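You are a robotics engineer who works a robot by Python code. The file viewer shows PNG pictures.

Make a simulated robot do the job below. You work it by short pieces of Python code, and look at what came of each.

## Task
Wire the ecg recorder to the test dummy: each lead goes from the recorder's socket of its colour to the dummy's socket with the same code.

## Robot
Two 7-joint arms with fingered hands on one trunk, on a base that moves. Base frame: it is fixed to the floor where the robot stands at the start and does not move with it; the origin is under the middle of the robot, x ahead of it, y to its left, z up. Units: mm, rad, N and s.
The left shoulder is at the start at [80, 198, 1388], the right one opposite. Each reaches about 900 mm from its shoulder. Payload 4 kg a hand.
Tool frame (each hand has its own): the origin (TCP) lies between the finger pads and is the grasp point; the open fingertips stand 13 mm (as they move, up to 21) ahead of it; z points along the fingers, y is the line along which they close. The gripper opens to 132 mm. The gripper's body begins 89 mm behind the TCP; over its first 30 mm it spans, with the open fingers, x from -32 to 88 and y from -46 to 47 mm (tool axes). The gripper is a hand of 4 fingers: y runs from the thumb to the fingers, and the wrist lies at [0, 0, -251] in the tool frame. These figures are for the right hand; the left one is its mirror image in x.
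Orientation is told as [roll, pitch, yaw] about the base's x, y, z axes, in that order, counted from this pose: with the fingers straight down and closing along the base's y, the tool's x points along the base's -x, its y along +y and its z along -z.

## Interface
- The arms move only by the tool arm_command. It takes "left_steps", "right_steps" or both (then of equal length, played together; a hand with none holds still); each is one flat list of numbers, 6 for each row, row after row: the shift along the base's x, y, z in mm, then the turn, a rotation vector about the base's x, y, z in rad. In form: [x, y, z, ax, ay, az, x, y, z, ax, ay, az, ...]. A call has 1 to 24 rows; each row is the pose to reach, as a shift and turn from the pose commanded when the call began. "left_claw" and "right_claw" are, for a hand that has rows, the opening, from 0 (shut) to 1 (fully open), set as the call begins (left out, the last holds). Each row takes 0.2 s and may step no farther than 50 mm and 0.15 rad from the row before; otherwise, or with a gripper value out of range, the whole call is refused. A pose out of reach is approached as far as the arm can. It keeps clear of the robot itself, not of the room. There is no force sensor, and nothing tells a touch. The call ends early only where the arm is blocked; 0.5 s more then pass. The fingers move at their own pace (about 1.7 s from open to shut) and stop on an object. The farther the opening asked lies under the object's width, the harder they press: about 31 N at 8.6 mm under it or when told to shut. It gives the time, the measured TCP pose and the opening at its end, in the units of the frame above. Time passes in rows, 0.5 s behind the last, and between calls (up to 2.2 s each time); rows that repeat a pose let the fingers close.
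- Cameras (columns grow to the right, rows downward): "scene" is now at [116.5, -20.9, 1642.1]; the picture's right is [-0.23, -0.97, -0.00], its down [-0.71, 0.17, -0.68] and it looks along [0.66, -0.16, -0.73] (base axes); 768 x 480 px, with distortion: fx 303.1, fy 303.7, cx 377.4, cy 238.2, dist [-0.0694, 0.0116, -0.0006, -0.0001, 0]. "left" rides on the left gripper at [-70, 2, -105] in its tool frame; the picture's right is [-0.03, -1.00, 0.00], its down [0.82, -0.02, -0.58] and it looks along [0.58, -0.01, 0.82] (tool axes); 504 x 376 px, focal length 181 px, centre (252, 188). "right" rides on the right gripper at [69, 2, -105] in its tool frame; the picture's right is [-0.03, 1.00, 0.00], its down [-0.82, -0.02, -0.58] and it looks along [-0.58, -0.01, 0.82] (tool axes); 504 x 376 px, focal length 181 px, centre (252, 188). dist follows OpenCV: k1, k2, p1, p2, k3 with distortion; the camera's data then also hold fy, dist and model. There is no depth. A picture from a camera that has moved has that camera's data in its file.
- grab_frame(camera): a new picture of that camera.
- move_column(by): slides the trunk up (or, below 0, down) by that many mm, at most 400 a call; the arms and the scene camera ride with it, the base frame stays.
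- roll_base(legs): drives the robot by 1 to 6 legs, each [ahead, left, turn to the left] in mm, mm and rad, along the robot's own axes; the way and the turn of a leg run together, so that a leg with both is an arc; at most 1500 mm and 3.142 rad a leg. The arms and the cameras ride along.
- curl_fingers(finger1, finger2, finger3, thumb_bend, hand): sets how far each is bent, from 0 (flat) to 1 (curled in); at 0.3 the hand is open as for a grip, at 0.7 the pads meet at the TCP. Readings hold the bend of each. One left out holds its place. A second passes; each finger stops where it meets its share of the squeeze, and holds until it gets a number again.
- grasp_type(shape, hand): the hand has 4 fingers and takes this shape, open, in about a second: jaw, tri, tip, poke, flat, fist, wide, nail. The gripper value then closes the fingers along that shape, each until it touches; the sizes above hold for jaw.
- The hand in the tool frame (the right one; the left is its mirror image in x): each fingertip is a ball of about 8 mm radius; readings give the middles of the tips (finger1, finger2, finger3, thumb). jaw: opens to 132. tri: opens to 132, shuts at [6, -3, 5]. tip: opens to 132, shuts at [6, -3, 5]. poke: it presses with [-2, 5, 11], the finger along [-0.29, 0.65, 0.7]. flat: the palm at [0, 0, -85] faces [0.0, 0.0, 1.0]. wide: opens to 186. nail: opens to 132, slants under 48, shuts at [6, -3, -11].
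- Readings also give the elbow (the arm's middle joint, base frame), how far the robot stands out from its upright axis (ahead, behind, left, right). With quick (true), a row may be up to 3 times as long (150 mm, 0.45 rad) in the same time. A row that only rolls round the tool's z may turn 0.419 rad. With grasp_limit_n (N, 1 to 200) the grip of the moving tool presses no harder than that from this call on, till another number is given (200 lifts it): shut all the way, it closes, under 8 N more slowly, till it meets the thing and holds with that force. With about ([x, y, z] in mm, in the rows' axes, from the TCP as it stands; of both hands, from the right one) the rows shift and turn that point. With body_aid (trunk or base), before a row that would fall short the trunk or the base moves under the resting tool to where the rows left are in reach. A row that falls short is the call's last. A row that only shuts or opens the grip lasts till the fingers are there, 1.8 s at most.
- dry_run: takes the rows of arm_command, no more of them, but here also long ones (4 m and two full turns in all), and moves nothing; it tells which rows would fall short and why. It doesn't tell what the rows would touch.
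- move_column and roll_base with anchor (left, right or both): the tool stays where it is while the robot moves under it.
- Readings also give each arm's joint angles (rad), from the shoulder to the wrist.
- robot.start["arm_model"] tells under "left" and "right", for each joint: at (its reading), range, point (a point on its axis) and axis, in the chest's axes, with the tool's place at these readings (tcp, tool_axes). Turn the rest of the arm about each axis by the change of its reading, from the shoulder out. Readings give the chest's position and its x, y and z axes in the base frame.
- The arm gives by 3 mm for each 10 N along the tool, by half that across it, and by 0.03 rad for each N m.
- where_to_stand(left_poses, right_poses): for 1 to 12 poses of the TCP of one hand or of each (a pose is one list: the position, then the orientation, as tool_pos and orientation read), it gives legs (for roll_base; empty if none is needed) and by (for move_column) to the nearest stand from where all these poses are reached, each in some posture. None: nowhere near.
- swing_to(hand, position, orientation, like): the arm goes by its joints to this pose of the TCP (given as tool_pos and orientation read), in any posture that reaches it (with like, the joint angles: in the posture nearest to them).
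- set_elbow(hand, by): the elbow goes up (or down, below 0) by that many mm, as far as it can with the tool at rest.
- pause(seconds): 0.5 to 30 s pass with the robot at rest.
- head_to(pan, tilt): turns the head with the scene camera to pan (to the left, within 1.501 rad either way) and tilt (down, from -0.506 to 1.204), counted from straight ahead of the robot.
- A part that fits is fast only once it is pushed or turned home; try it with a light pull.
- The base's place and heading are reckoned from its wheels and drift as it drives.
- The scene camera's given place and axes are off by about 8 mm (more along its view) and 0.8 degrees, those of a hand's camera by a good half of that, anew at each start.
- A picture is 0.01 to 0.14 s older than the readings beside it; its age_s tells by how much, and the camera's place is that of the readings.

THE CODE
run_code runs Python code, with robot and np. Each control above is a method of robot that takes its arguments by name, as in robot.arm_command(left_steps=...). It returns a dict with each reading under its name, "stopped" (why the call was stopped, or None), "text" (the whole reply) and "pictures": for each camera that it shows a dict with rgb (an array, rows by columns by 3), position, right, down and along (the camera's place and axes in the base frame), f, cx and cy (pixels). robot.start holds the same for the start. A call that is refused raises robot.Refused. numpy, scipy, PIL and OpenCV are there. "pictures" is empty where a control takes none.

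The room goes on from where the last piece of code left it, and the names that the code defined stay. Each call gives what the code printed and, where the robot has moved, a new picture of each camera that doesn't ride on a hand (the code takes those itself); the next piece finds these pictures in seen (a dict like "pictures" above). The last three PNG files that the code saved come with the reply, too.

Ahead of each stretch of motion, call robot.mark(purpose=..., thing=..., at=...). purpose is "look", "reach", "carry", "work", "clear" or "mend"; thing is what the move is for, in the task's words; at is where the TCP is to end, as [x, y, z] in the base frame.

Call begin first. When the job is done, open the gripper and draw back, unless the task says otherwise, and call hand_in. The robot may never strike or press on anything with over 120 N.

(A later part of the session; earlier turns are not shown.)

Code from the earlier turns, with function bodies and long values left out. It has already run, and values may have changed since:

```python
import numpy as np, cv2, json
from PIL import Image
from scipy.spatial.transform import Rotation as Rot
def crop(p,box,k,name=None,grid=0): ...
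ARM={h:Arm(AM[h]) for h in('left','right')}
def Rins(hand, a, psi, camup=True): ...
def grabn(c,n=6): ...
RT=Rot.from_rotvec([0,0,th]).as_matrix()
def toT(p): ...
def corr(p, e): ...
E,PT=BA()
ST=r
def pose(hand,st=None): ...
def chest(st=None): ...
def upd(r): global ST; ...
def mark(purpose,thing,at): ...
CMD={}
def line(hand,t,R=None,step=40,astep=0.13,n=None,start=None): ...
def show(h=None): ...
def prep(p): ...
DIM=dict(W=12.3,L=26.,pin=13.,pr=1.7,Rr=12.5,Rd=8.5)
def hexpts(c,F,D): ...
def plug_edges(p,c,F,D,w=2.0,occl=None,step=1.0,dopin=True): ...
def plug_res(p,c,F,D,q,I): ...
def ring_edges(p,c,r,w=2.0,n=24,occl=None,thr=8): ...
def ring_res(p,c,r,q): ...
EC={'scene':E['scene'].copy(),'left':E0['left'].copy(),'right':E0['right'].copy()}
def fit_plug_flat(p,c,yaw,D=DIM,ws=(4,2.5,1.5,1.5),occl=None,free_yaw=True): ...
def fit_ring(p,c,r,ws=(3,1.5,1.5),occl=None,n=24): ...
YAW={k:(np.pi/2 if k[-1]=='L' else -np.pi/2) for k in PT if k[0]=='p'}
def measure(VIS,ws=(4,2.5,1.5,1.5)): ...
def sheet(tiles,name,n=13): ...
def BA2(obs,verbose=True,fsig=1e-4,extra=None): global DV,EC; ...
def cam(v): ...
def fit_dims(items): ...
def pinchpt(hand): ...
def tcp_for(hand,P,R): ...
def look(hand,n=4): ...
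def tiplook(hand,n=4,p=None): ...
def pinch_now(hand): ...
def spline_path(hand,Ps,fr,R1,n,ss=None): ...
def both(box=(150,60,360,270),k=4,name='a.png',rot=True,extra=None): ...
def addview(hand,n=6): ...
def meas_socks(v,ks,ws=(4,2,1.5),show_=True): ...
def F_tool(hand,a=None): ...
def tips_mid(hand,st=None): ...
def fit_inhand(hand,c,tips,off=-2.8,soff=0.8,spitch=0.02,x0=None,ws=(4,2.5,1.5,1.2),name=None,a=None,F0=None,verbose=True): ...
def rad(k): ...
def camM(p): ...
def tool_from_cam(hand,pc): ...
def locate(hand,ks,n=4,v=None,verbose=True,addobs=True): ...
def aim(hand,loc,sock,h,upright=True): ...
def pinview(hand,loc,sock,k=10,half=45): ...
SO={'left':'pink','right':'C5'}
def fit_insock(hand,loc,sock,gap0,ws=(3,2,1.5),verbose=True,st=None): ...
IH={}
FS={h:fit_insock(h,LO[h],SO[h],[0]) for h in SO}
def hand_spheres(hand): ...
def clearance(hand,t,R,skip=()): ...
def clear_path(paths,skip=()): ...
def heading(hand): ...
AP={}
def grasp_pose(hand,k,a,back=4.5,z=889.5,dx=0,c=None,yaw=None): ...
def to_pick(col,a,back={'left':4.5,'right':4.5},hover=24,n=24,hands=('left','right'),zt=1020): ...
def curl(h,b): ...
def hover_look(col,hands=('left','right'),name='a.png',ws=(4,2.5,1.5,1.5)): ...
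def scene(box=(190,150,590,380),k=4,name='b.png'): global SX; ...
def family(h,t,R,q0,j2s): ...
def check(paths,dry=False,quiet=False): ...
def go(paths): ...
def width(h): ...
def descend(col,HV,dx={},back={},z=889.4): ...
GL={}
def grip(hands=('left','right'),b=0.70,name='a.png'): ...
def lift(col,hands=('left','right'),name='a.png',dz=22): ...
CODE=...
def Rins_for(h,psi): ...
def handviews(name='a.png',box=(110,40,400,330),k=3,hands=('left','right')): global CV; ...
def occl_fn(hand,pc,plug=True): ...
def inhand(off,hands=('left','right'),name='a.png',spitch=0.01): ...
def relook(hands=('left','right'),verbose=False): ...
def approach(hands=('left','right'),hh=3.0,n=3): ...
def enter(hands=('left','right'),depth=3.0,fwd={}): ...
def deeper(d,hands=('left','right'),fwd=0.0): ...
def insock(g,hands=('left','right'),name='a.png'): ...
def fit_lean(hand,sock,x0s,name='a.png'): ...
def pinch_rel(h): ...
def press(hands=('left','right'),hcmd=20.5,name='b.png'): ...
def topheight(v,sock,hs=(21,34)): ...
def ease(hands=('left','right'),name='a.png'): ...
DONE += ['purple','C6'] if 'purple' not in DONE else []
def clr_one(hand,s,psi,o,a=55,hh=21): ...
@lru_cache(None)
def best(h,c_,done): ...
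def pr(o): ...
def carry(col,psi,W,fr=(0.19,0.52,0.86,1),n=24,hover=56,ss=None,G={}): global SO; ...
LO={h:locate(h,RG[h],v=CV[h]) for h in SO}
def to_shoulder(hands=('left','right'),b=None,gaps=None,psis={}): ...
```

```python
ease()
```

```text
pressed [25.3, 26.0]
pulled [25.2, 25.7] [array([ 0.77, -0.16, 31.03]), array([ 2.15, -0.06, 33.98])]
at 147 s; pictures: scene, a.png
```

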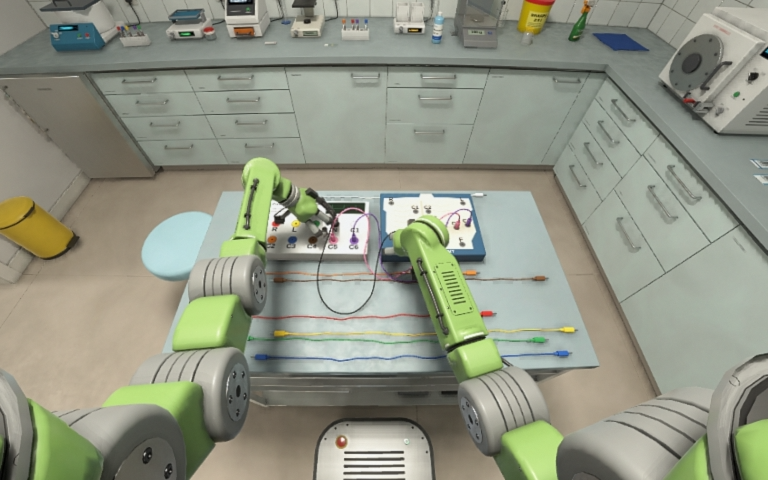

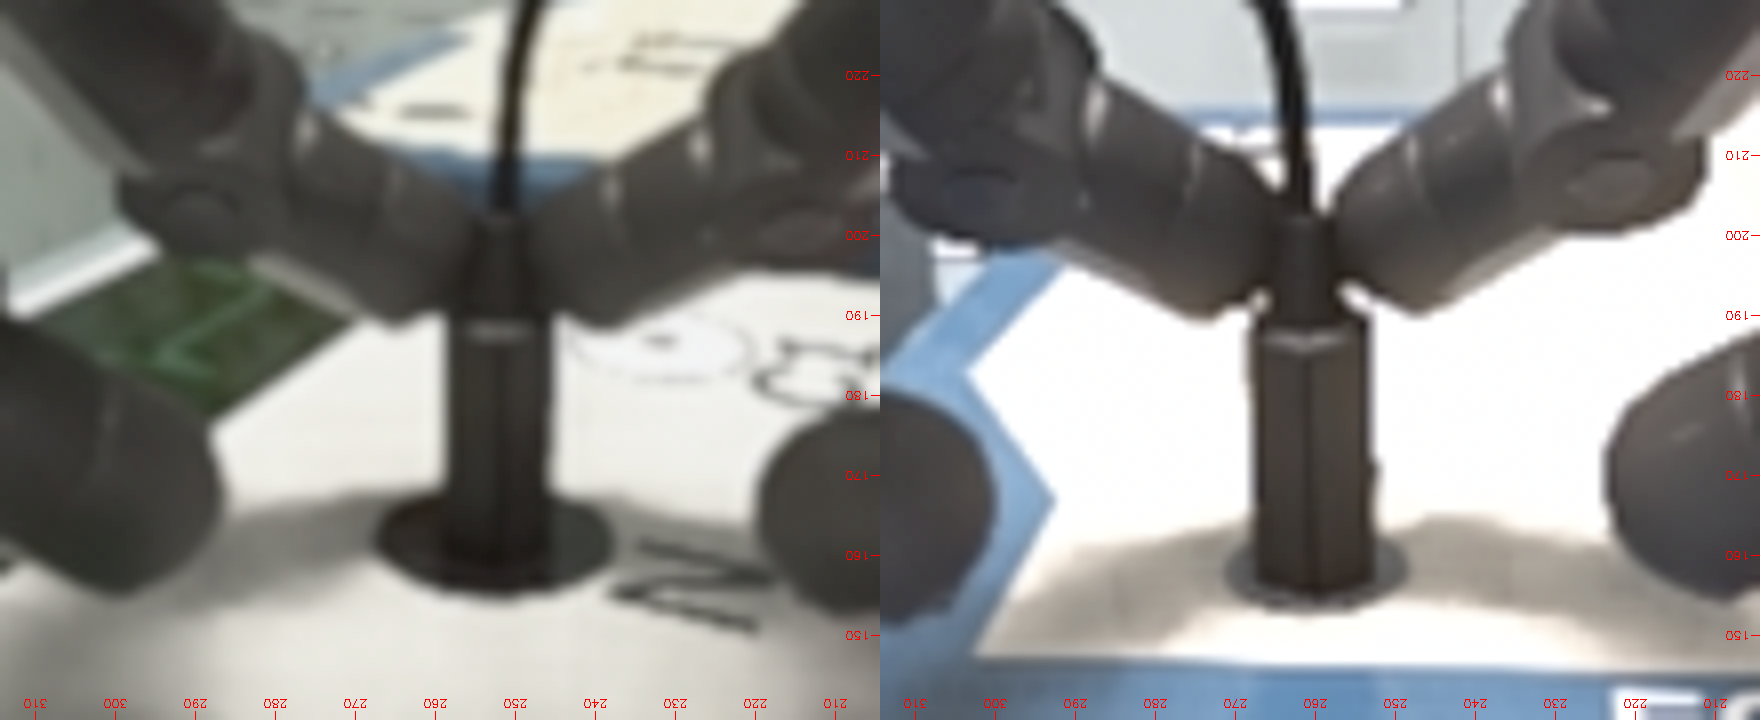

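```python
DONE+=['black','N']
PLAN={'green':(-25,15),'yellow':(-25,15),'blue':(-25,-10),'brown':(0,-25),'red':(-25,10),'orange':(-25,20)}
QP={'left':np.array([0.04,-0.4,1.02,0.85,-0.41,-1.79,-2.52]),'right':np.array([-0.33,-0.34,1.2,0.51,-0.18,-2.12,-2.06])}
QI={'left':np.array([-0.211,-0.297,1.157,0.819,0.456,-1.307,-1.377]),'right':np.array([-0.27,-0.47,1.31,0.87,0.23,-1.31,-0.97])}
def ikm(h,t,R,c,q0,Rc=np.eye(3)):
    q,ep,er=ARM[h].ik(Rc.T@(t-c),Rc.T@R,q0.copy(),margin=0.0,it=120); J=ARM[h].fk(q,True)[2][2]
    return q,ep+300*er,(abs(J[1])-min(175.6+0.49*(-22-J[0]),194))*0.9
def stand_eval(dx,dy,z,a=55,cols_=PLAN):
    c=np.array([339+dx,-103+dy,z]); print('stand',dx,dy,z)
    for col in cols_:
        s='  %-7s'%col
        for i,h in enumerate(('left','right')):
            P,R=grasp_pose(h,'p_'+col+h[0].upper(),np.radians(a))
            q,e,m=ikm(h,tcp_for(h,P,R),R,c,QP[h]); q2,e2,m2=ikm(h,tcp_for(h,P+[0,0,85],R),R,c,q)
            R=Rins(h,np.radians(a),np.radians(PLAN[col][i])); q3,e3,m3=ikm(h,tcp_for(h,PT['s_'+(col if i==0 else CODE[col])]+[0,0,20],R),R,c,QI[h])
            s+=' | %s pick e%.0f m%.0f/%.0f J2 %.2f J4 %.2f J7 %.2f ins e%.0f m%.0f J2 %.2f J4 %.2f'%(h[0],max(e,e2),m,m2,min(q[1],q2[1]),q[3],q[6],e3,m3,q3[1],q3[3])
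        print(s)
print(chest()[0],ST['trunk travel left (down, up)'],ST['robot x, y, heading'])
for dx,dy in((0,0),(0,-60),(0,-90),(0,-120)): stand_eval(dx,dy,1405)
```

```text
[ 339.28 -103.33 1409.2 ] [-820.0, 20.0] [302.3, -175.7, -0.227]
stand 0 0 1405
  green   | l pick e0 m46/43 J2 -0.85 J4 0.99 J7 -2.12 ins e0 m64 J2 -0.01 J4 0.64 | r pick e0 m-3/-8 J2 -1.08 J4 0.86 J7 -2.49 ins e0 m19 J2 -0.41 J4 0.82
  yellow  | l pick e0 m71/72 J2 -0.68 J4 0.81 J7 -1.76 ins e0 m69 J2 0.04 J4 0.60 | r pick e0 m-15/-30 J2 -0.86 J4 0.77 J7 -2.78 ins e0 m119 J2 0.53 J4 0.29
  blue    | l pick e0 m73/74 J2 -1.00 J4 1.01 J7 -1.77 ins e0 m38 J2 -0.25 J4 0.79 | r pick e0 m-34/-39 J2 -1.15 J4 0.94 J7 -2.69 ins e0 m59 J2 -0.07 J4 0.59
  brown   | l pick e0 m68/64 J2 -0.02 J4 0.45 J7 -2.07 ins e0 m40 J2 -0.39 J4 0.87 | r pick e0 m65/50 J2 -0.14 J4 0.41 J7 -2.59 ins e0 m54 J2 -0.17 J4 0.63
  red     | l pick e0 m21/11 J2 -0.63 J4 0.91 J7 -2.59 ins e0 m81 J2 0.14 J4 0.54 | r pick e0 m50/47 J2 -0.66 J4 0.59 J7 -2.09 ins e0 m83 J2 0.46 J4 0.31
  orange  | l pick e0 m79/65 J2 0.01 J4 0.47 J7 -2.54 ins e0 m45 J2 -0.15 J4 0.72 | r pick e0 m70/64 J2 0.02 J4 0.26 J7 -2.11 ins e0 m81 J2 0.21 J4 0.44
stand 0 -60 1405
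  green   | l pick e0 m23/16 J2 -0.88 J4 1.04 J7 -2.37 ins e0 m69 J2 0.04 J4 0.61 | r pick e0 m24/23 J2 -1.09 J4 0.82 J7 -2.25 ins e0 m22 J2 -0.47 J4 0.86
  yellow  | l pick e0 m55/53 J2 -0.77 J4 0.92 J7 -2.02 ins e0 m80 J2 0.13 J4 0.54 | r pick e0 m-5/-16 J2 -0.94 J4 0.80 J7 -2.59 ins e0 m104 J2 0.44 J4 0.33
  blue    | l pick e0 m45/43 J2 -1.06 J4 1.11 J7 -2.09 ins e0 m45 J2 -0.16 J4 0.72 | r pick e0 m-4/-4 J2 -1.14 J4 0.94 J7 -2.44 ins e0 m63 J2 -0.03 J4 0.55
  brown   | l pick e0 m67/60 J2 -0.10 J4 0.51 J7 -2.23 ins e0 m32 J2 -0.39 J4 0.87 | r pick e0 m61/49 J2 -0.18 J4 0.42 J7 -2.46 ins e0 m60 J2 -0.12 J4 0.59
  red     | l pick e0 m15/3 J2 -0.57 J4 0.89 J7 -2.76 ins e0 m100 J2 0.28 J4 0.46 | r pick e0 m63/63 J2 -0.56 J4 0.50 J7 -1.89 ins e0 m78 J2 0.59 J4 0.26
  orange  | l pick e0 m89/72 J2 0.07 J4 0.44 J7 -2.65 ins e0 m61 J2 -0.02 J4 0.63 | r pick e0 m68/66 J2 0.14 J4 0.18 J7 -1.96 ins e0 m77 J2 0.21 J4 0.44
stand 0 -90 1405
  green   | l pick e0 m11/4 J2 -0.88 J4 1.05 J7 -2.49 ins e0 m73 J2 0.08 J4 0.58 | r pick e0 m39/37 J2 -1.07 J4 0.79 J7 -2.12 ins e0 m27 J2 -0.48 J4 0.87
  yellow  | l pick e0 m45/42 J2 -0.80 J4 0.96 J7 -2.15 ins e0 m89 J2 0.19 J4 0.50 | r pick e0 m4/-5 J2 -0.96 J4 0.80 J7 -2.48 ins e0 m98 J2 0.41 J4 0.34
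  blue    | l pick e0 m28/28 J2 -1.07 J4 1.15 J7 -2.24 ins e0 m51 J2 -0.10 J4 0.68 | r pick e0 m13/14 J2 -1.14 J4 0.93 J7 -2.30 ins e0 m64 J2 0.01 J4 0.52
  brown   | l pick e0 m66/58 J2 -0.12 J4 0.53 J7 -2.31 ins e0 m29 J2 -0.37 J4 0.86 | r pick e0 m61/51 J2 -0.18 J4 0.41 J7 -2.39 ins e0 m62 J2 -0.07 J4 0.55
  red     | l pick e0 m16/2 J2 -0.53 J4 0.87 J7 -2.85 ins e0 m113 J2 0.36 J4 0.41 | r pick e0 m67/68 J2 -0.48 J4 0.44 J7 -1.79 ins e0 m74 J2 0.68 J4 0.22
  orange  | l pick e0 m97/78 J2 0.12 J4 0.41 J7 -2.70 ins e0 m73 J2 0.06 J4 0.57 | r pick e0 m66/65 J2 0.22 J4 0.15 J7 -1.89 ins e0 m76 J2 0.22 J4 0.43
stand 0 -120 1405
  green   | l pick e0 m2/-7 J2 -0.86 J4 1.05 J7 -2.60 ins e0 m80 J2 0.13 J4 0.54 | r pick e0 m52/50 J2 -1.03 J4 0.74 J7 -1.99 ins e0 m32 J2 -0.48 J4 0.87
  yellow  | l pick e0 m34/29 J2 -0.82 J4 0.99 J7 -2.27 ins e0 m99 J2 0.27 J4 0.46 | r pick e0 m15/8 J2 -0.97 J4 0.79 J7 -2.37 ins e0 m94 J2 0.40 J4 0.34
  blue    | l pick e0 m12/10 J2 -1.08 J4 1.17 J7 -2.38 ins e0 m60 J2 -0.03 J4 0.63 | r pick e0 m30/32 J2 -1.14 J4 0.89 J7 -2.16 ins e0 m65 J2 0.06 J4 0.49
  brown   | l pick e0 m65/56 J2 -0.13 J4 0.54 J7 -2.39 ins e0 m29 J2 -0.34 J4 0.84 | r pick e0 m62/53 J2 -0.17 J4 0.40 J7 -2.32 ins e0 m63 J2 -0.02 J4 0.51
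  red     | l pick e0 m19/-4 J2 -0.55 J4 0.83 J7 -2.92 ins e0 m129 J2 0.47 J4 0.36 | r pick e0 m69/72 J2 -0.40 J4 0.38 J7 -1.69 ins e0 m70 J2 0.81 J4 0.19
  orange  | l pick e0 m107/86 J2 0.17 J4 0.37 J7 -2.74 ins e0 m87 J2 0.15 J4 0.51 | r pick e0 m61/62 J2 0.32 J4 0.12 J7 -1.82 ins e0 m75 J2 0.25 J4 0.41
at 147 s; pictures: none, as the robot has not moved
```

```python
def stand_sum(dx,dy,z,a=55,cols_=PLAN):
    c=np.array([339+dx,-103+dy,z]); M={};J={};E=0
    for col in cols_:
        for i,h in enumerate(('left','right')):
            P,R=grasp_pose(h,'p_'+col+h[0].upper(),np.radians(a))
            q,e,m=ikm(h,tcp_for(h,P,R),R,c,QP[h]); q2,e2,m2=ikm(h,tcp_for(h,P+[0,0,60],R),R,c,q)
            R=Rins(h,np.radians(a),np.radians(PLAN[col][i])); q3,e3,m3=ikm(h,tcp_for(h,PT['s_'+(col if i==0 else CODE[col])]+[0,0,20],R),R,c,QI[h])
            M[col+h[0]]=min(m,m2,m3); J[col+h[0]+'p']=q[3]; J[col+h[0]+'i']=q3[3]; E=max(E,e,e2,e3)
    print(dx,dy,z,'err %.0f'%E,[(k,int(M[k])) for k in sorted(M,key=M.get)[:4]],[(k,round(float(J[k]),2)) for k in sorted(J,key=J.get)[:3]])
for z in(1425,1405,1360):
    for dx in(0,-20,-40):
        for dy in(-70,-100): stand_sum(dx,dy,z)
```

```text
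0 -70 1425 err 0 [('yellowr', -7), ('bluer', 1), ('redl', 8), ('greenl', 15)] [('orangerp', 0.14), ('redri', 0.22), ('yellowri', 0.31)]
0 -100 1425 err 0 [('yellowr', 2), ('greenl', 3), ('redl', 8), ('bluer', 18)] [('orangerp', 0.12), ('redri', 0.2), ('yellowri', 0.32)]
-20 -70 1425 err 0 [('yellowr', 0), ('bluer', 1), ('redl', 17), ('greenl', 19)] [('orangerp', 0.13), ('redri', 0.2), ('yellowri', 0.25)]
-20 -100 1425 err 6 [('yellowr', 8), ('greenl', 9), ('bluer', 17), ('redl', 19)] [('orangerp', 0.18), ('yellowri', 0.25), ('orangelp', 0.27)]
-40 -70 1425 err 22 [('bluer', 1), ('yellowr', 6), ('greenl', 23), ('redl', 27)] [('yellowri', 0.2), ('orangelp', 0.22), ('brownrp', 0.26)]
-40 -100 1425 err 33 [('yellowr', 14), ('greenl', 15), ('bluer', 16), ('bluel', 23)] [('orangerp', 0.18), ('yellowri', 0.2), ('orangelp', 0.24)]
0 -70 1405 err 0 [('yellowr', -10), ('bluer', 1), ('redl', 5), ('greenl', 13)] [('orangerp', 0.17), ('redri', 0.25), ('yellowri', 0.33)]
0 -100 1405 err 0 [('yellowr', 0), ('greenl', 1), ('redl', 5), ('bluer', 19)] [('orangerp', 0.14), ('redri', 0.21), ('yellowri', 0.34)]
-20 -70 1405 err 0 [('yellowr', -3), ('bluer', 1), ('redl', 15), ('greenl', 17)] [('orangerp', 0.14), ('redri', 0.19), ('yellowri', 0.26)]
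-20 -100 1405 err 0 [('yellowr', 6), ('greenl', 7), ('redl', 16), ('bluer', 17)] [('orangerp', 0.12), ('redri', 0.19), ('yellowri', 0.27)]
-40 -70 1405 err 6 [('bluer', 1), ('yellowr', 3), ('greenl', 21), ('redl', 24)] [('orangerp', 0.13), ('yellowri', 0.21), ('orangelp', 0.27)]
-40 -100 1405 err 23 [('yellowr', 11), ('greenl', 13), ('bluer', 16), ('bluel', 21)] [('yellowri', 0.21), ('orangelp', 0.24), ('redli', 0.27)]
0 -70 1360 err 0 [('yellowr', -14), ('redl', 0), ('bluer', 1), ('greenl', 11)] [('orangerp', 0.23), ('redri', 0.29), ('yellowri', 0.37)]
0 -100 1360 err 0 [('redl', -3), ('yellowr', -1), ('greenl', -1), ('bluer', 19)] [('orangerp', 0.19), ('redri', 0.25), ('yellowri', 0.38)]
-20 -70 1360 err 0 [('yellowr', -7), ('bluer', 1), ('redl', 10), ('greenl', 14)] [('orangerp', 0.18), ('redri', 0.23), ('yellowri', 0.3)]
-20 -100 1360 err 0 [('yellowr', 2), ('greenl', 4), ('redl', 11), ('bluer', 18)] [('orangerp', 0.15), ('redri', 0.2), ('yellowri', 0.31)]
-40 -70 1360 err 0 [('yellowr', 0), ('bluer', 1), ('greenl', 18), ('redl', 20)] [('orangerp', 0.14), ('redri', 0.18), ('yellowri', 0.24)]
-40 -100 1360 err 0 [('yellowr', 7), ('greenl', 9), ('bluer', 16), ('bluel', 19)] [('orangerp', 0.12), ('redri', 0.2), ('yellowri', 0.25)]
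at 147 s; pictures: none, as the robot has not moved
```

```python
SH=np.array([-20.,-95,0])
def to_pick2(col,a,off=np.zeros(3),hover=85,n=22,zt=1020,hands=('left','right'),back=4.5,w2={}):
    paths={}
    for h in hands:
        k='p_'+col+h[0].upper(); AP[h]=a[h] if isinstance(a,dict) else a; P,R=grasp_pose(h,k,AP[h],back); P=P+off; P0=pinch_now(h); fw=heading(h)
        w1=P0-fw*35+[0,0,30]; w3=P+[0,0,hover]; m=(w1+w3)/2; m[2]=zt; m[0]=min(m[0],860); m=np.array(w2.get(h,m),float)
        paths[h]=spline_path(h,[w1,m,w3],[0.04,0.55,1],R,n,ss=[0.15,0.56,1])
    return paths
paths=to_pick2('green',np.radians(55),-SH,hover=70)
clear_path(paths,skip=('black','N')); print(check(paths,True))
```

```text
left {'table': '71@21', 'box': '29@0', 'plugs': '25@0'}
right {'table': '71@21', 'box': '33@0', 'plugs': '99@0'}
hands apart 166
left 22 step 26 0.108 ik 0.3 min [ 0.04 -0.62  0.56  0.45 -0.33 -2.43 -2.63] max [ 0.16  0.53  1.24  1.38  1.09 -1.72 -2.18] end [ 0.06 -0.62  0.93  1.38 -0.33 -1.94 -2.63] | trunk margin 16 row 22
right 22 step 21 0.140 ik 0.4 min [-0.27 -0.87  1.35  0.78 -0.17 -2.38 -2.18] max [-0.22 -0.48  1.66  0.97  0.45 -1.32 -1.03] end [-0.27 -0.87  1.41  0.97 -0.17 -2.18 -2.18] | trunk margin 39 row 22
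every row is in reach
True
at 147 s; pictures: scene
```

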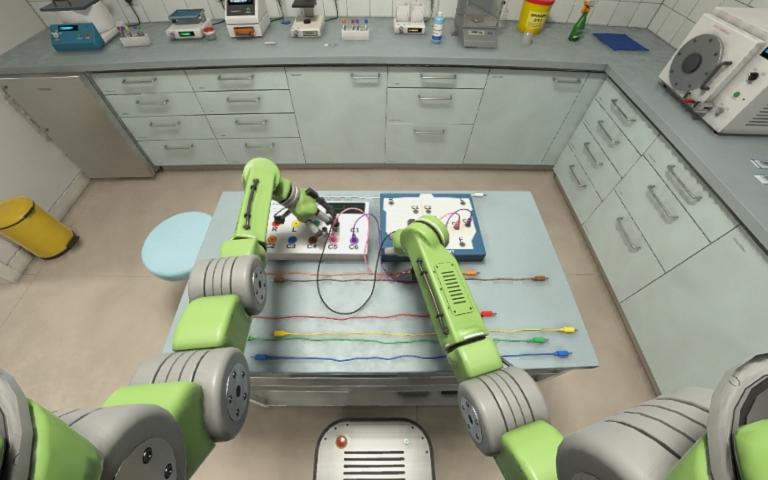

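```python
mark('clear','black lead',paths['left'][2][0])
for h in('left','right'): curl(h,0.65)
mark('reach','plugs of the green lead',paths['left'][-1][0]); go(paths)
def scene_meas(ks,n=8,ws=(2.5,1.5,1.5)):
    p=corr(toT(grabn('scene',n)),EC['scene']); prep(p); out={}
    for k in ks:
        f=fit_ring(p,PT[k],rad(k[2:]),ws=ws,n=36) if k[0]=='s' else fit_plug_flat(p,PT[k],YAW[k],ws=ws,free_yaw=False)
        if f is not None: out[k]=f[0]; print(k,(f[0]-PT[k])[:2],'res %.2f n %d'%(f[2],len(f[3])))
    return p,out
KS=['s_red','s_yellow','s_green','s_orange','s_blue','s_brown','s_R','s_L','s_C1','s_C2','s_F','p_brownR','p_orangeR','p_yellowR','p_greenR','p_blueR','p_yellowL','p_blueL','p_whiteL','p_whiteR']
p0,M0=scene_meas(KS); crop(p0,(190,170,590,380),4,'a.png',20)
```

```text
s_red [-0.02 -0.69] res 0.06 n 36
s_yellow [-0.02 -0.21] res 0.10 n 33
s_green [-0.52 -0.76] res 0.13 n 36
s_orange [ 0.23 -0.46] res 0.07 n 36
s_blue [-0.3  -0.54] res 0.07 n 36
s_brown [-0.05 -0.47] res 0.10 n 36
s_R [-0.52 -0.62] res 0.14 n 36
s_L [0.15 0.25] res 0.06 n 35
s_C1 [-1.11 -0.11] res 0.11 n 33
s_C2 [-0.97 -0.23] res 0.15 n 32
s_F [ 0.95 -0.05] res 0.10 n 36
p_brownR [-0.41  0.1 ] res 0.10 n 20
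p_orangeR [0.79 0.1 ] res 0.07 n 22
p_yellowR [ 1.52 -0.3 ] res 0.23 n 23
p_greenR [-0.31  0.22] res 0.14 n 24
p_blueR [-0.21 -0.04] res 0.17 n 24
p_yellowL [ 0.25 -1.68] res 0.10 n 17
p_whiteR [ 4.3  -0.59] res 0.16 n 12
at 154 s; pictures: scene, a.png
```

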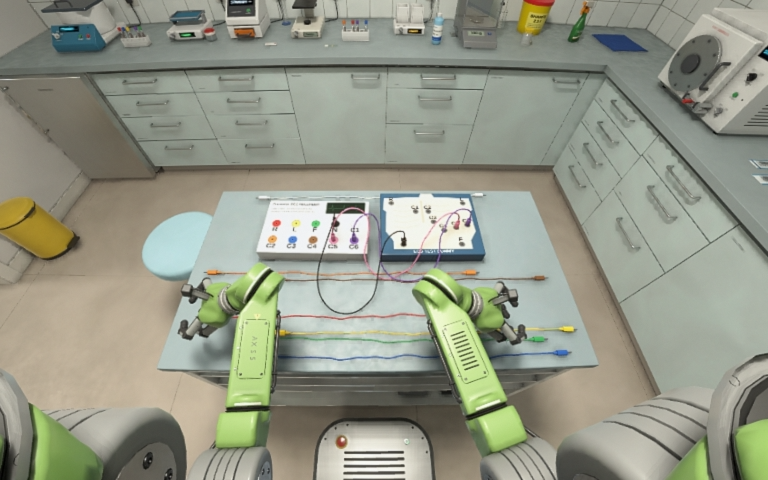

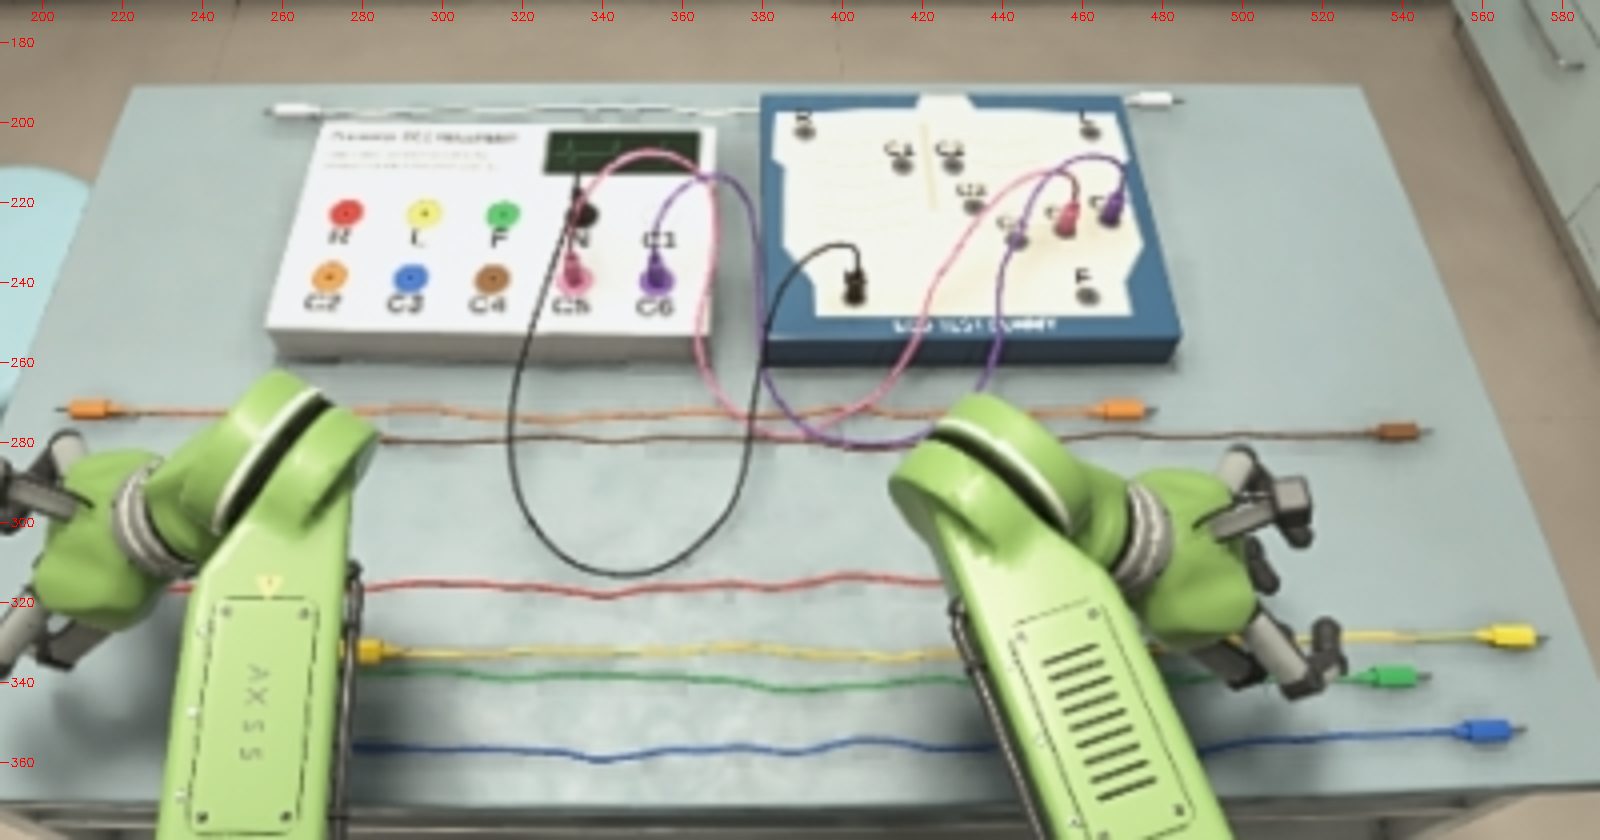

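```python
def Rz(a): return Rot.from_rotvec([0,0,a]).as_matrix()
def roll(legs):
    c0,Rc0=chest(); b0=np.array(ST['robot x, y, heading']); old={h:pose(h) for h in CMD}
    r=upd(robot.roll_base(legs=legs)); b1=np.array(ST['robot x, y, heading']); print(b0,'->',b1,r.get('stopped'))
    dR=Rz(b1[2]-b0[2]); o0=RT.T@np.r_[b0[:2],0]; o1=RT.T@np.r_[b1[:2],0]
    for h in CMD:
        t,R=CMD[h]; CMD[h]=(o1+dR@(t-o0),dR@R); print(h,'err before',old[h][0]-t,'after',pose(h)[0]-CMD[h][0])
    return r
d=Rz(-(ST['robot x, y, heading'][2]+0.222))@SH
mark('reach','plugs of the green lead',CMD['left'][0]+SH)
roll([[float(d[0]),float(d[1]),0.0]])
p1,M1=scene_meas(KS,ws=(3,2,1.5,1.5)); crop(p1,(170,170,570,380),4,'a.png',20)
```

```text
[ 302.3  -175.7    -0.23] -> [ 265.3  -260.5    -0.23] None
left err before [ 1.14 -1.66  1.39] after [-1.65 -5.85  3.59]
right err before [ 1.08  1.49 -1.61] after [-1.79 -3.5  -1.21]
s_red [-1.24 -0.13] res 0.05 n 36
s_yellow [6.95 2.52] res 0.28 n 17
s_green [-0.27 -0.17] res 0.10 n 36
s_orange [-1.18 -0.03] res 0.08 n 33
s_blue [-0.55  0.37] res 0.07 n 35
s_brown [-0.41 -0.06] res 0.08 n 36
s_R [-0.81  0.49] res 0.14 n 36
s_L [1.33 0.69] res 0.13 n 36
s_C1 [-0.21  0.36] res 0.10 n 34
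s_C2 [-0.07  0.89] res 0.11 n 35
s_F [0.41 0.3 ] res 0.05 n 36
p_orangeR [  1.96 490.97] res 0.13 n 16
at 155 s; pictures: scene, a.png
```

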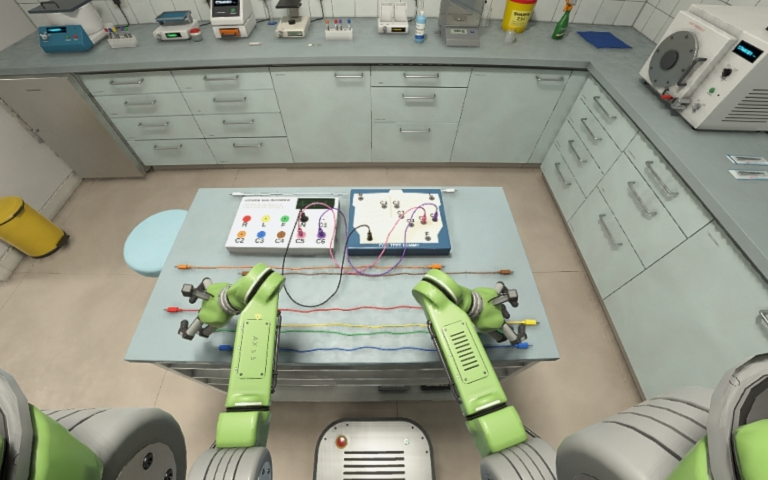

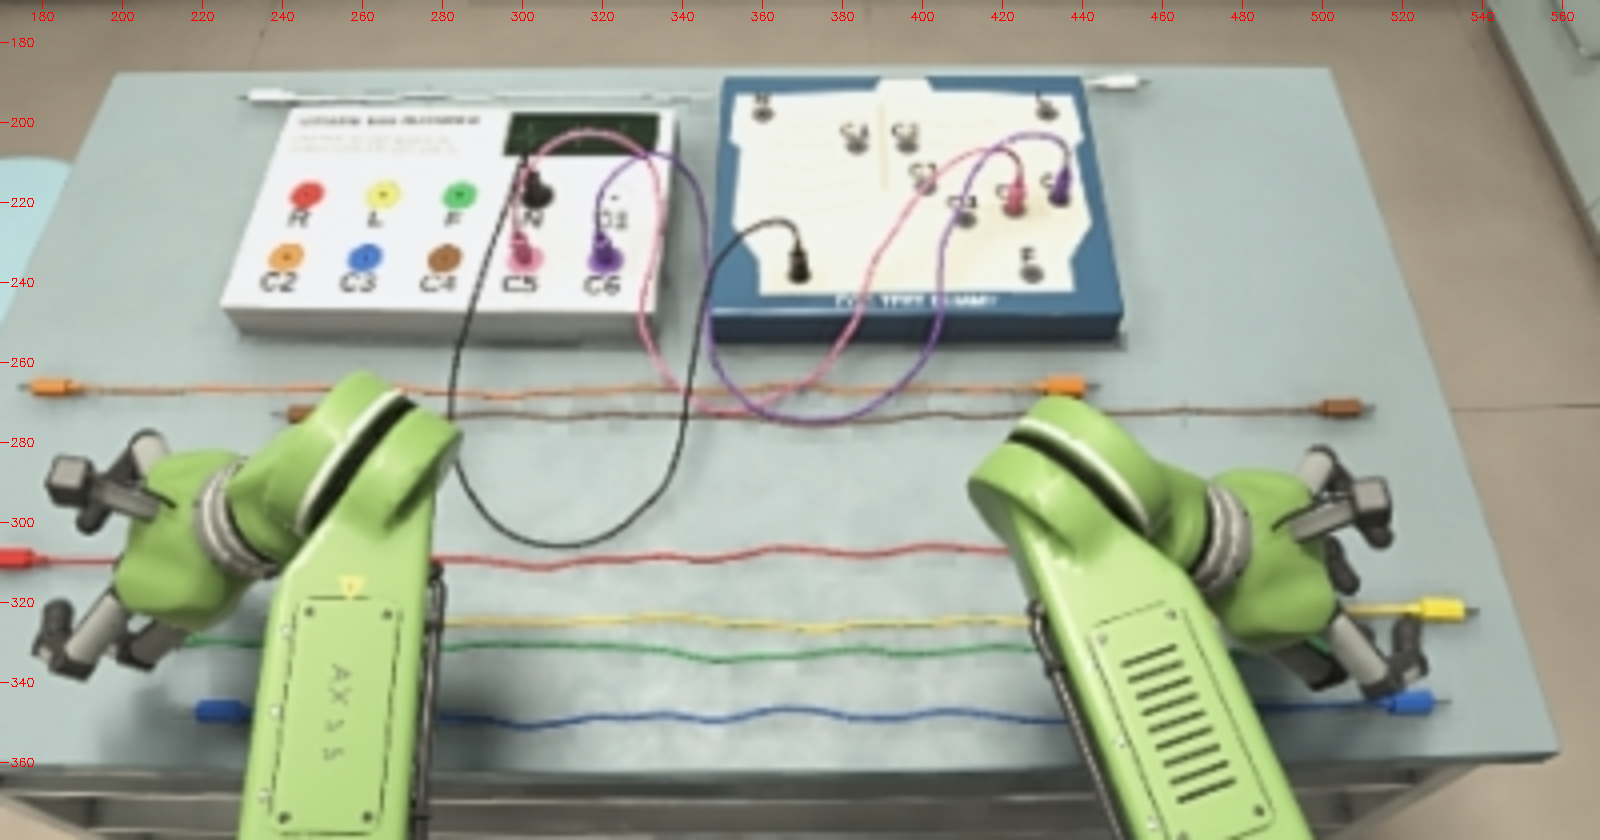

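```python
print(chest()[0],chest()[1][1,0],ST['robot x, y, heading'])
for h in CMD: CMD[h]=(CMD[h][0]+[-2.8,-4.6,0],CMD[h][1])
def rigid2(A,B):
    a,b=A.mean(0),B.mean(0); H=(A-a)[:,:2].T@(B-b)[:,:2]; th=np.arctan2(H[0,1]-H[1,0],H[0,0]+H[1,1]); R=Rz(th); t=b-R@a; t[2]=0
    return th,t,np.abs(A@R.T+t-B)[:,:2].max()
def apply_rigid(th,t):
    for k in PT: PT[k]=Rz(th)@PT[k]+t
    for k in YAW: YAW[k]+=th
ks=[k for k in M0 if k in M1 and k[0]=='s' and k!='s_yellow']
th,t,e=rigid2(np.array([M0[k] for k in ks]),np.array([M1[k] for k in ks])); print(th,t,e)
apply_rigid(th,t); ALL=[]
paths={}
for h in CMD:
    P,R=grasp_pose(h,'p_green'+h[0].upper(),AP[h]); paths[h]=line(h,tcp_for(h,P+[0,0,24],R),R,n=3)
check(paths); mark('reach','plugs of the green lead',paths['left'][-1][0]); go(paths)
HV=hover_look('green'); show()
```

```text
[ 315.05 -201.27 1409.  ] -0.007212055028151896 [265.3, -260.5, -0.229]
0.0026324821019398713 [-0.29 -2.06  0.  ] 1.2009984687083488
left 3 step 15 0.002 ik 0.4 min [ 0.06 -0.59  0.85  1.27 -0.38 -1.9  -2.62] max [ 0.06 -0.56  0.9   1.33 -0.34 -1.84 -2.58] end [ 0.06 -0.56  0.85  1.27 -0.38 -1.84 -2.58] | trunk margin 18 row 1
right 3 step 15 0.002 ik 0.3 min [-0.27 -0.74  1.12  1.04 -0.19 -2.21 -2.19] max [-0.27 -0.69  1.19  1.1  -0.16 -2.14 -2.17] end [-0.27 -0.69  1.12  1.04 -0.19 -2.14 -2.17] | trunk margin 42 row 1
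left p_greenL shift [-0.63 -0.24  0.  ] yaw 89.5 res 0.30 n 76 bias [0.52 0.68 0.97]
right p_greenR shift [-2.58 -1.1   0.  ] yaw -90.6 res 0.34 n 80 bias [1.42 2.49 0.53]
left t [692.81 221.58 932.4 ] err [1.01 1.8  1.29] [ 2.07  0.57 -7.61] q [0.061, -0.572, 0.853, 1.279, -0.382, -1.836, -2.585] 
   w 40.4 [0.62, 0.65, 0.65, 0.4] [[-17.9, 27.1, -11.5], [17.8, 16.9, 4.9], [17.9, -16.3, 5.1], [-17.4, -28.2, -11.1]]
right t [ 681.53 -522.77  931.9 ] err [2.51 4.35 0.79] [-1.07 -1.72 -3.97] q [-0.272, -0.691, 1.126, 1.037, -0.185, -2.147, -2.161] 
   w 41.4 [0.62, 0.65, 0.65, 0.4] [[18.5, 27.8, -10.1], [-18.3, 16.7, 5.1], [-17.6, -16.6, 4.9], [17.7, -29.7, -10.4]]
at 157 s; pictures: scene, a.png
```

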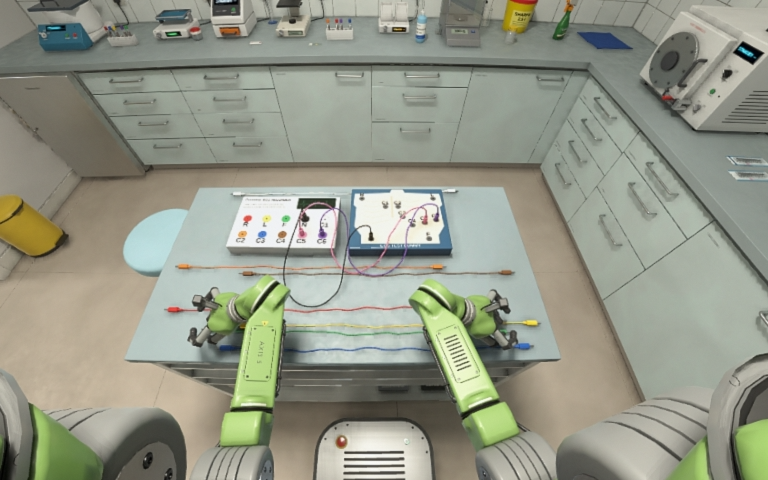

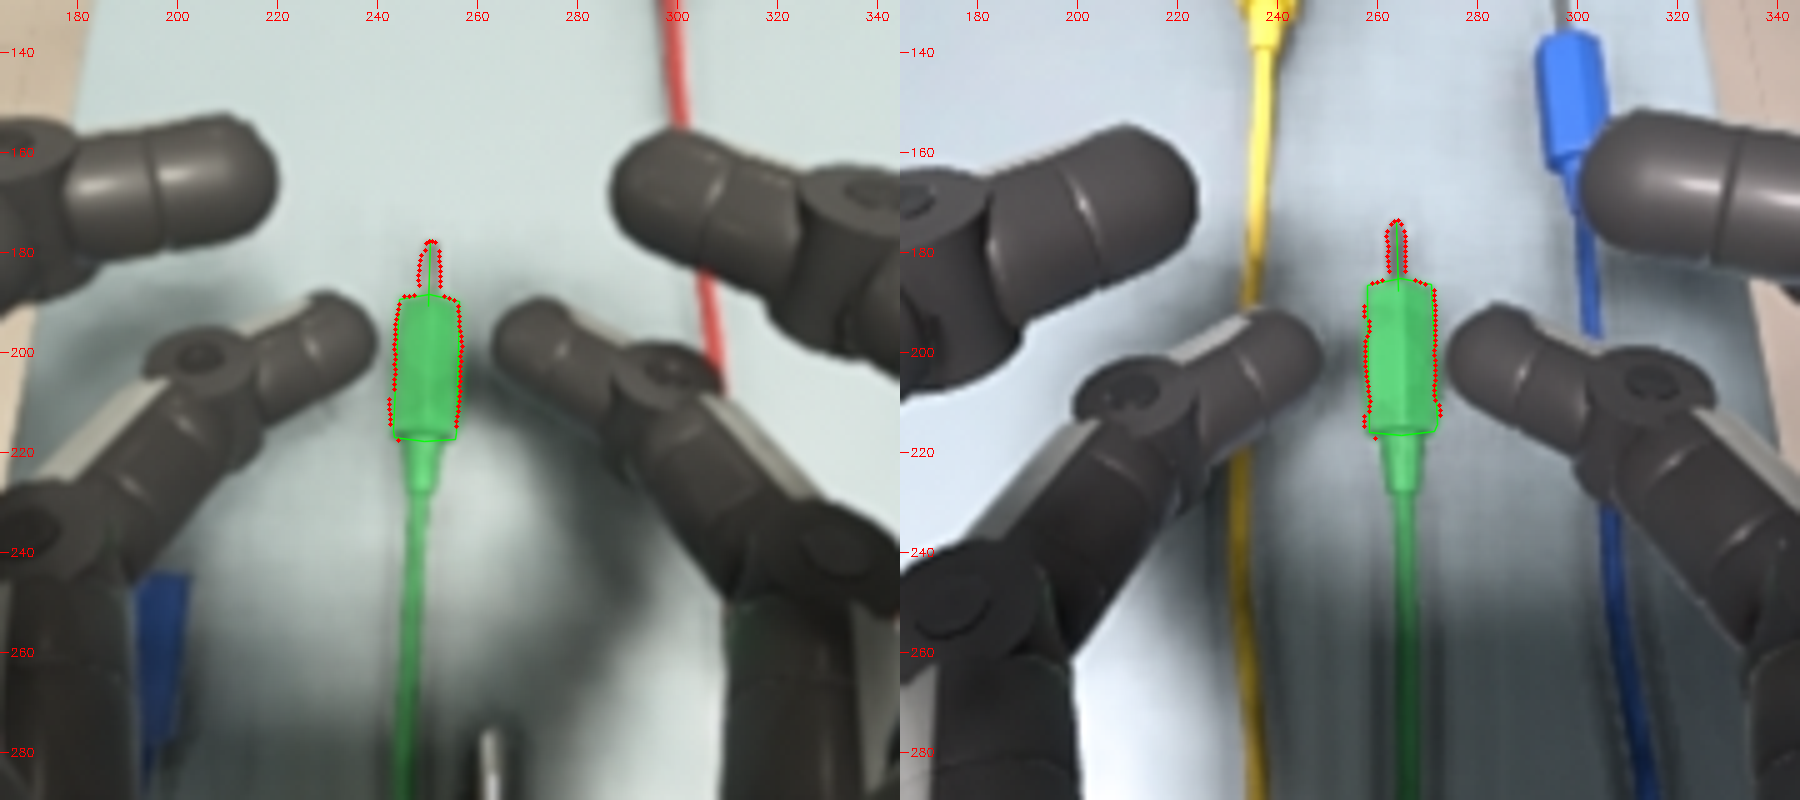

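```python
for h in CMD: CMD[h]=(CMD[h][0]+[0.7,2.2,0],CMD[h][1])
ZG={'left':888.9,'right':888.4}
def descend(col,HV,dx={},back={},z=ZG):
    paths={}
    for h,(c,yaw,bias) in HV.items():
        P,R=grasp_pose(h,None,AP[h],back.get(h,4.5),z[h],dx.get(h,0),c,yaw); t=tcp_for(h,P,R)-bias*[1,1,0.3]
        a_=line(h,t+[0,0,11],R,n=1); paths[h]=a_+line(h,t,R,n=3,start=a_[-1])
    mark('reach','plugs of the %s lead'%col,list(paths.values())[0][-1][0]); go(paths)
    print('down',{h:(pose(h)[0]-CMD[h][0]).round(1).tolist() for h in HV})
HV=hover_look('green')
descend('green',HV,back={'right':5.5}); grip(); GST=ST
```

```text
left p_greenL shift [-0.44  0.53  0.  ] yaw 89.3 res 0.28 n 76 bias [ 0.05 -0.78  0.97]
right p_greenR shift [-2.34 -0.36  0.  ] yaw -90.5 res 0.35 n 80 bias [0.96 1.02 0.53]
down {'left': [0.2, 0.6, 1.6], 'right': [0.6, 1.6, 1.4]}
left width 24.1 [[17.8, 11.4, 7.0], [18.3, -12.7, 7.0]] err [ 0.02 -0.35  3.18]
right width 24.1 [[-18.0, 15.2, 7.6], [-18.2, -8.9, 6.6]] err [2.28 2.7  3.85]
at 160 s; pictures: scene, a.png
```

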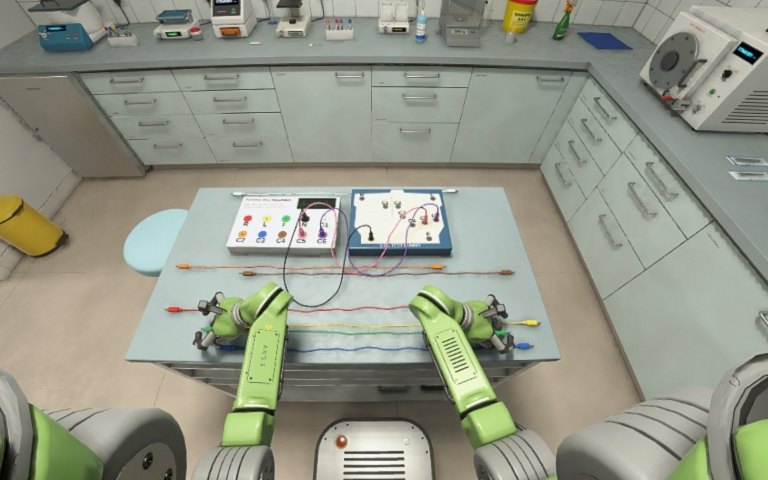

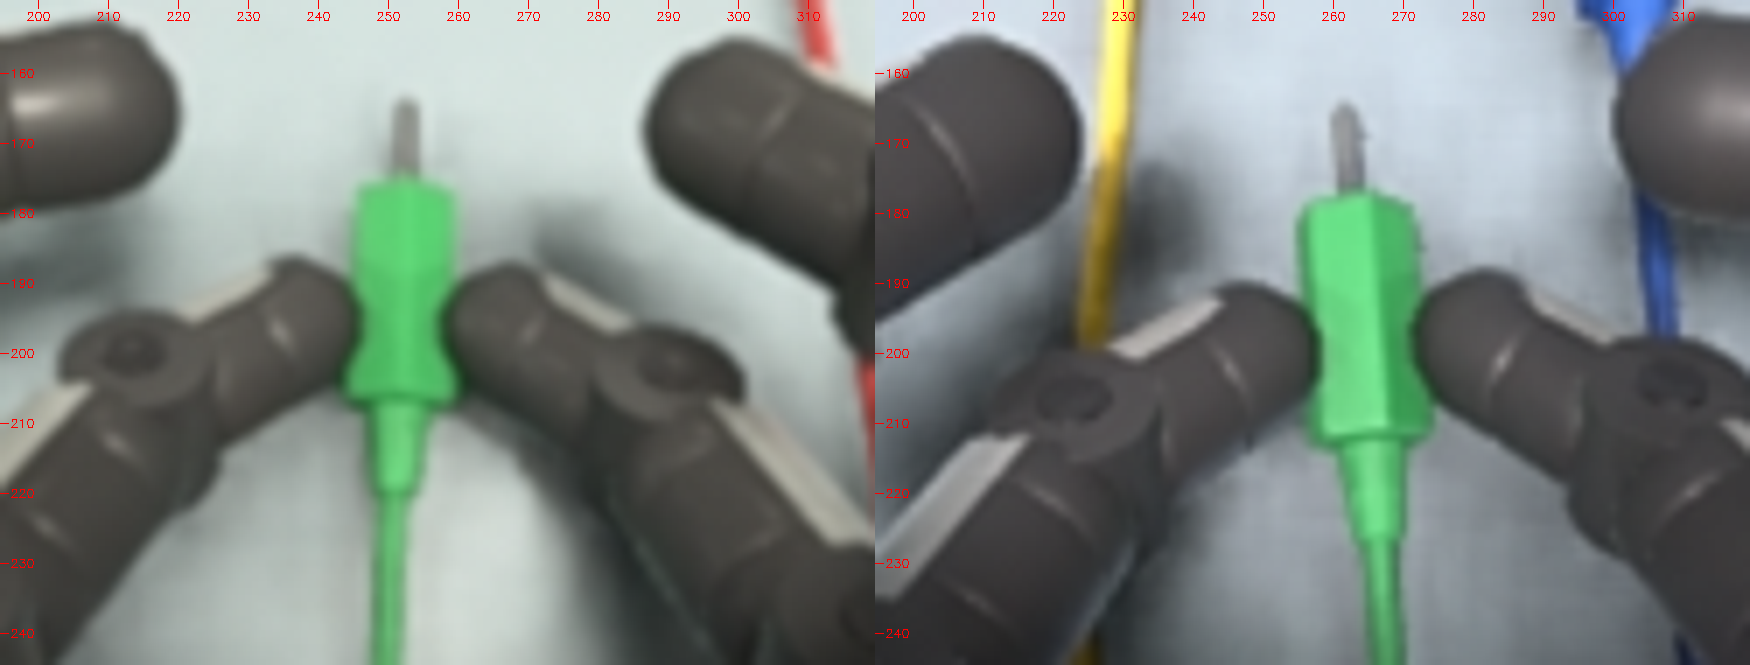

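```python
lift('green')
W={'left':[[745,215,1005],[860,165,1030],[950,102,1000]],'right':[[725,-490,1005],[800,-430,1020],[868,-385,1000]]}
paths=carry('green',{'left':-28,'right':18},W)
clear_path(paths); print(check(paths,True))
```

```text
left width 24.1 [[17.8, 11.4, 7.0], [18.3, -12.7, 7.0]]
right width 26.2 [[-17.8, 12.9, 8.0], [-17.7, -13.3, 8.0]]
left {'table': '43@0', 'box': '40@23', 'plugs': '37@23'}
right {'table': '44@0', 'box': '41@23', 'plugs': '58@23'}
hands apart 232
left 24 step 23 0.118 ik 0.4 min [ 0.07 -0.59  0.79  0.68 -0.33 -2.28 -2.62] max [ 0.33  0.22  1.18  1.35  0.87 -1.49 -1.94] end [ 0.3   0.22  0.79  0.68  0.87 -1.49 -1.97] | trunk margin 16 row 3
right 24 step 23 0.123 ik 0.3 min [-0.25 -0.72  1.13  0.97 -0.14 -2.42 -2.16] max [ 0.05 -0.34  1.49  1.13  0.64 -1.41 -1.55] end [ 0.04 -0.34  1.13  0.97  0.63 -1.41 -1.55] | trunk margin 21 row 17
every row is in reach
True
at 163 s; pictures: scene, a.png
```

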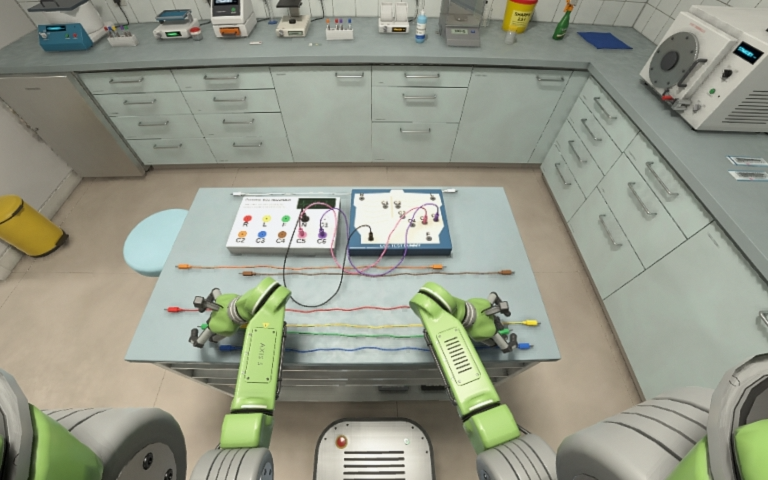

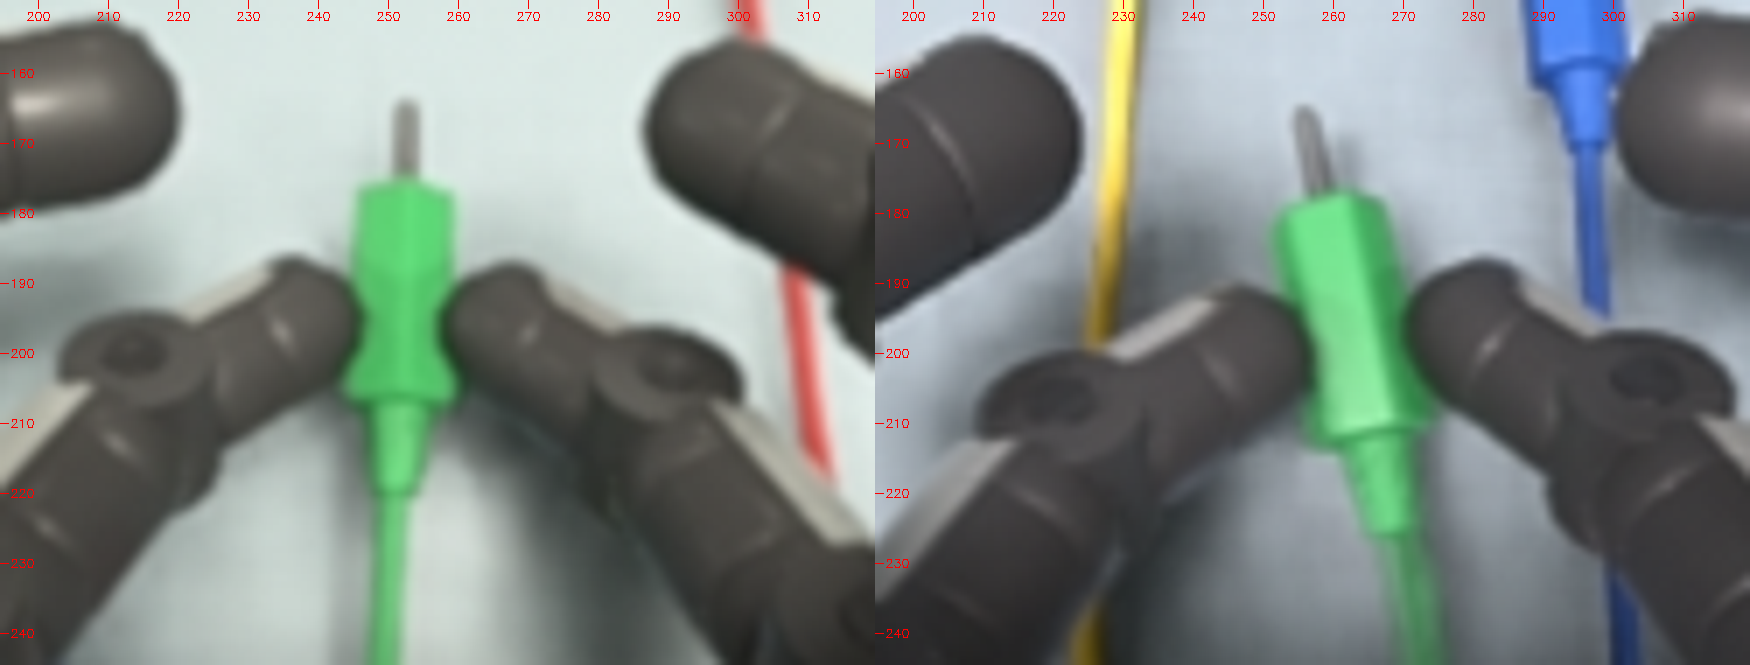

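```python
def fitnow(off,hands=('left','right'),name='c.png',spitch=0.01):
    G={}
    for h in hands:
        GL[h]=tiplook(h); best=None
        for y0 in(-0.17,0,0.17):
            g=fit_inhand(h,GL[h],tips_mid(h),off=off[h],soff=0.3,spitch=spitch,a=AP[h],x0=np.array([4,0,off[h],0,y0,0]),verbose=False)
            q,I=plug_edges(GL[h],g['c'],g['F'],DIM,1.2,None,step=0.7,dopin=True); n=(np.abs(plug_res(GL[h],g['c'],g['F'],DIM,q,I))<0.5).sum()
            if best is None or n>best[0]: best=(n,g)
        G[h]=g=best[1]; print(h,g['x'][:3],np.degrees(g['x'][3:]),'tip',g['tip'],best[0])
    Image.fromarray(np.hstack([G[h]['im'] for h in hands])).save(name); return G
G=fitnow({'left':-3.6,'right':-2.7}); GST=ST
paths=carry('green',{'left':-28,'right':18},W,G=G)
clear_path(paths); print(check(paths,True))
for h in paths: t,R=paths[h][-1]; print(clearance(h,t+[0,0,-33],R))
```

```text
left [ 4.82  0.22 -3.65] [ 0.46 -0.59  5.54] tip [ 3.28 -0.39 34.86] 80
right [ 2.16 -2.53 -2.77] [ 0.11 11.33 -0.04] tip [-3.66 -3.35 33.05] 48
left {'table': '43@0', 'box': '41@23', 'plugs': '37@23'}
right {'table': '44@0', 'box': '35@23', 'plugs': '57@23'}
hands apart 233
left 24 step 23 0.118 ik 0.4 min [ 0.07 -0.59  0.78  0.67 -0.33 -2.29 -2.62] max [ 0.33  0.23  1.18  1.35  0.88 -1.5  -1.93] end [ 0.3   0.23  0.78  0.67  0.87 -1.5  -1.96] | trunk margin 16 row 3
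right 24 step 23 0.129 ik 0.0 min [-0.25 -0.72  1.16  0.84 -0.13 -2.48 -2.16] max [ 0.14 -0.28  1.53  1.11  0.86 -1.48 -1.54] end [ 0.13 -0.28  1.16  0.84  0.86 -1.48 -1.57] | trunk margin 18 row 17
every row is in reach
True
{'table': np.float64(52.61298385354621), 'box': np.float64(7.512983853546189), 'plugs': np.float64(24.62112467898328)}
{'table': np.float64(47.32391015958956), 'box': np.float64(2.2239101595895363), 'plugs': np.float64(50.416049143612824)}
at 163 s; pictures: scene, c.png
```

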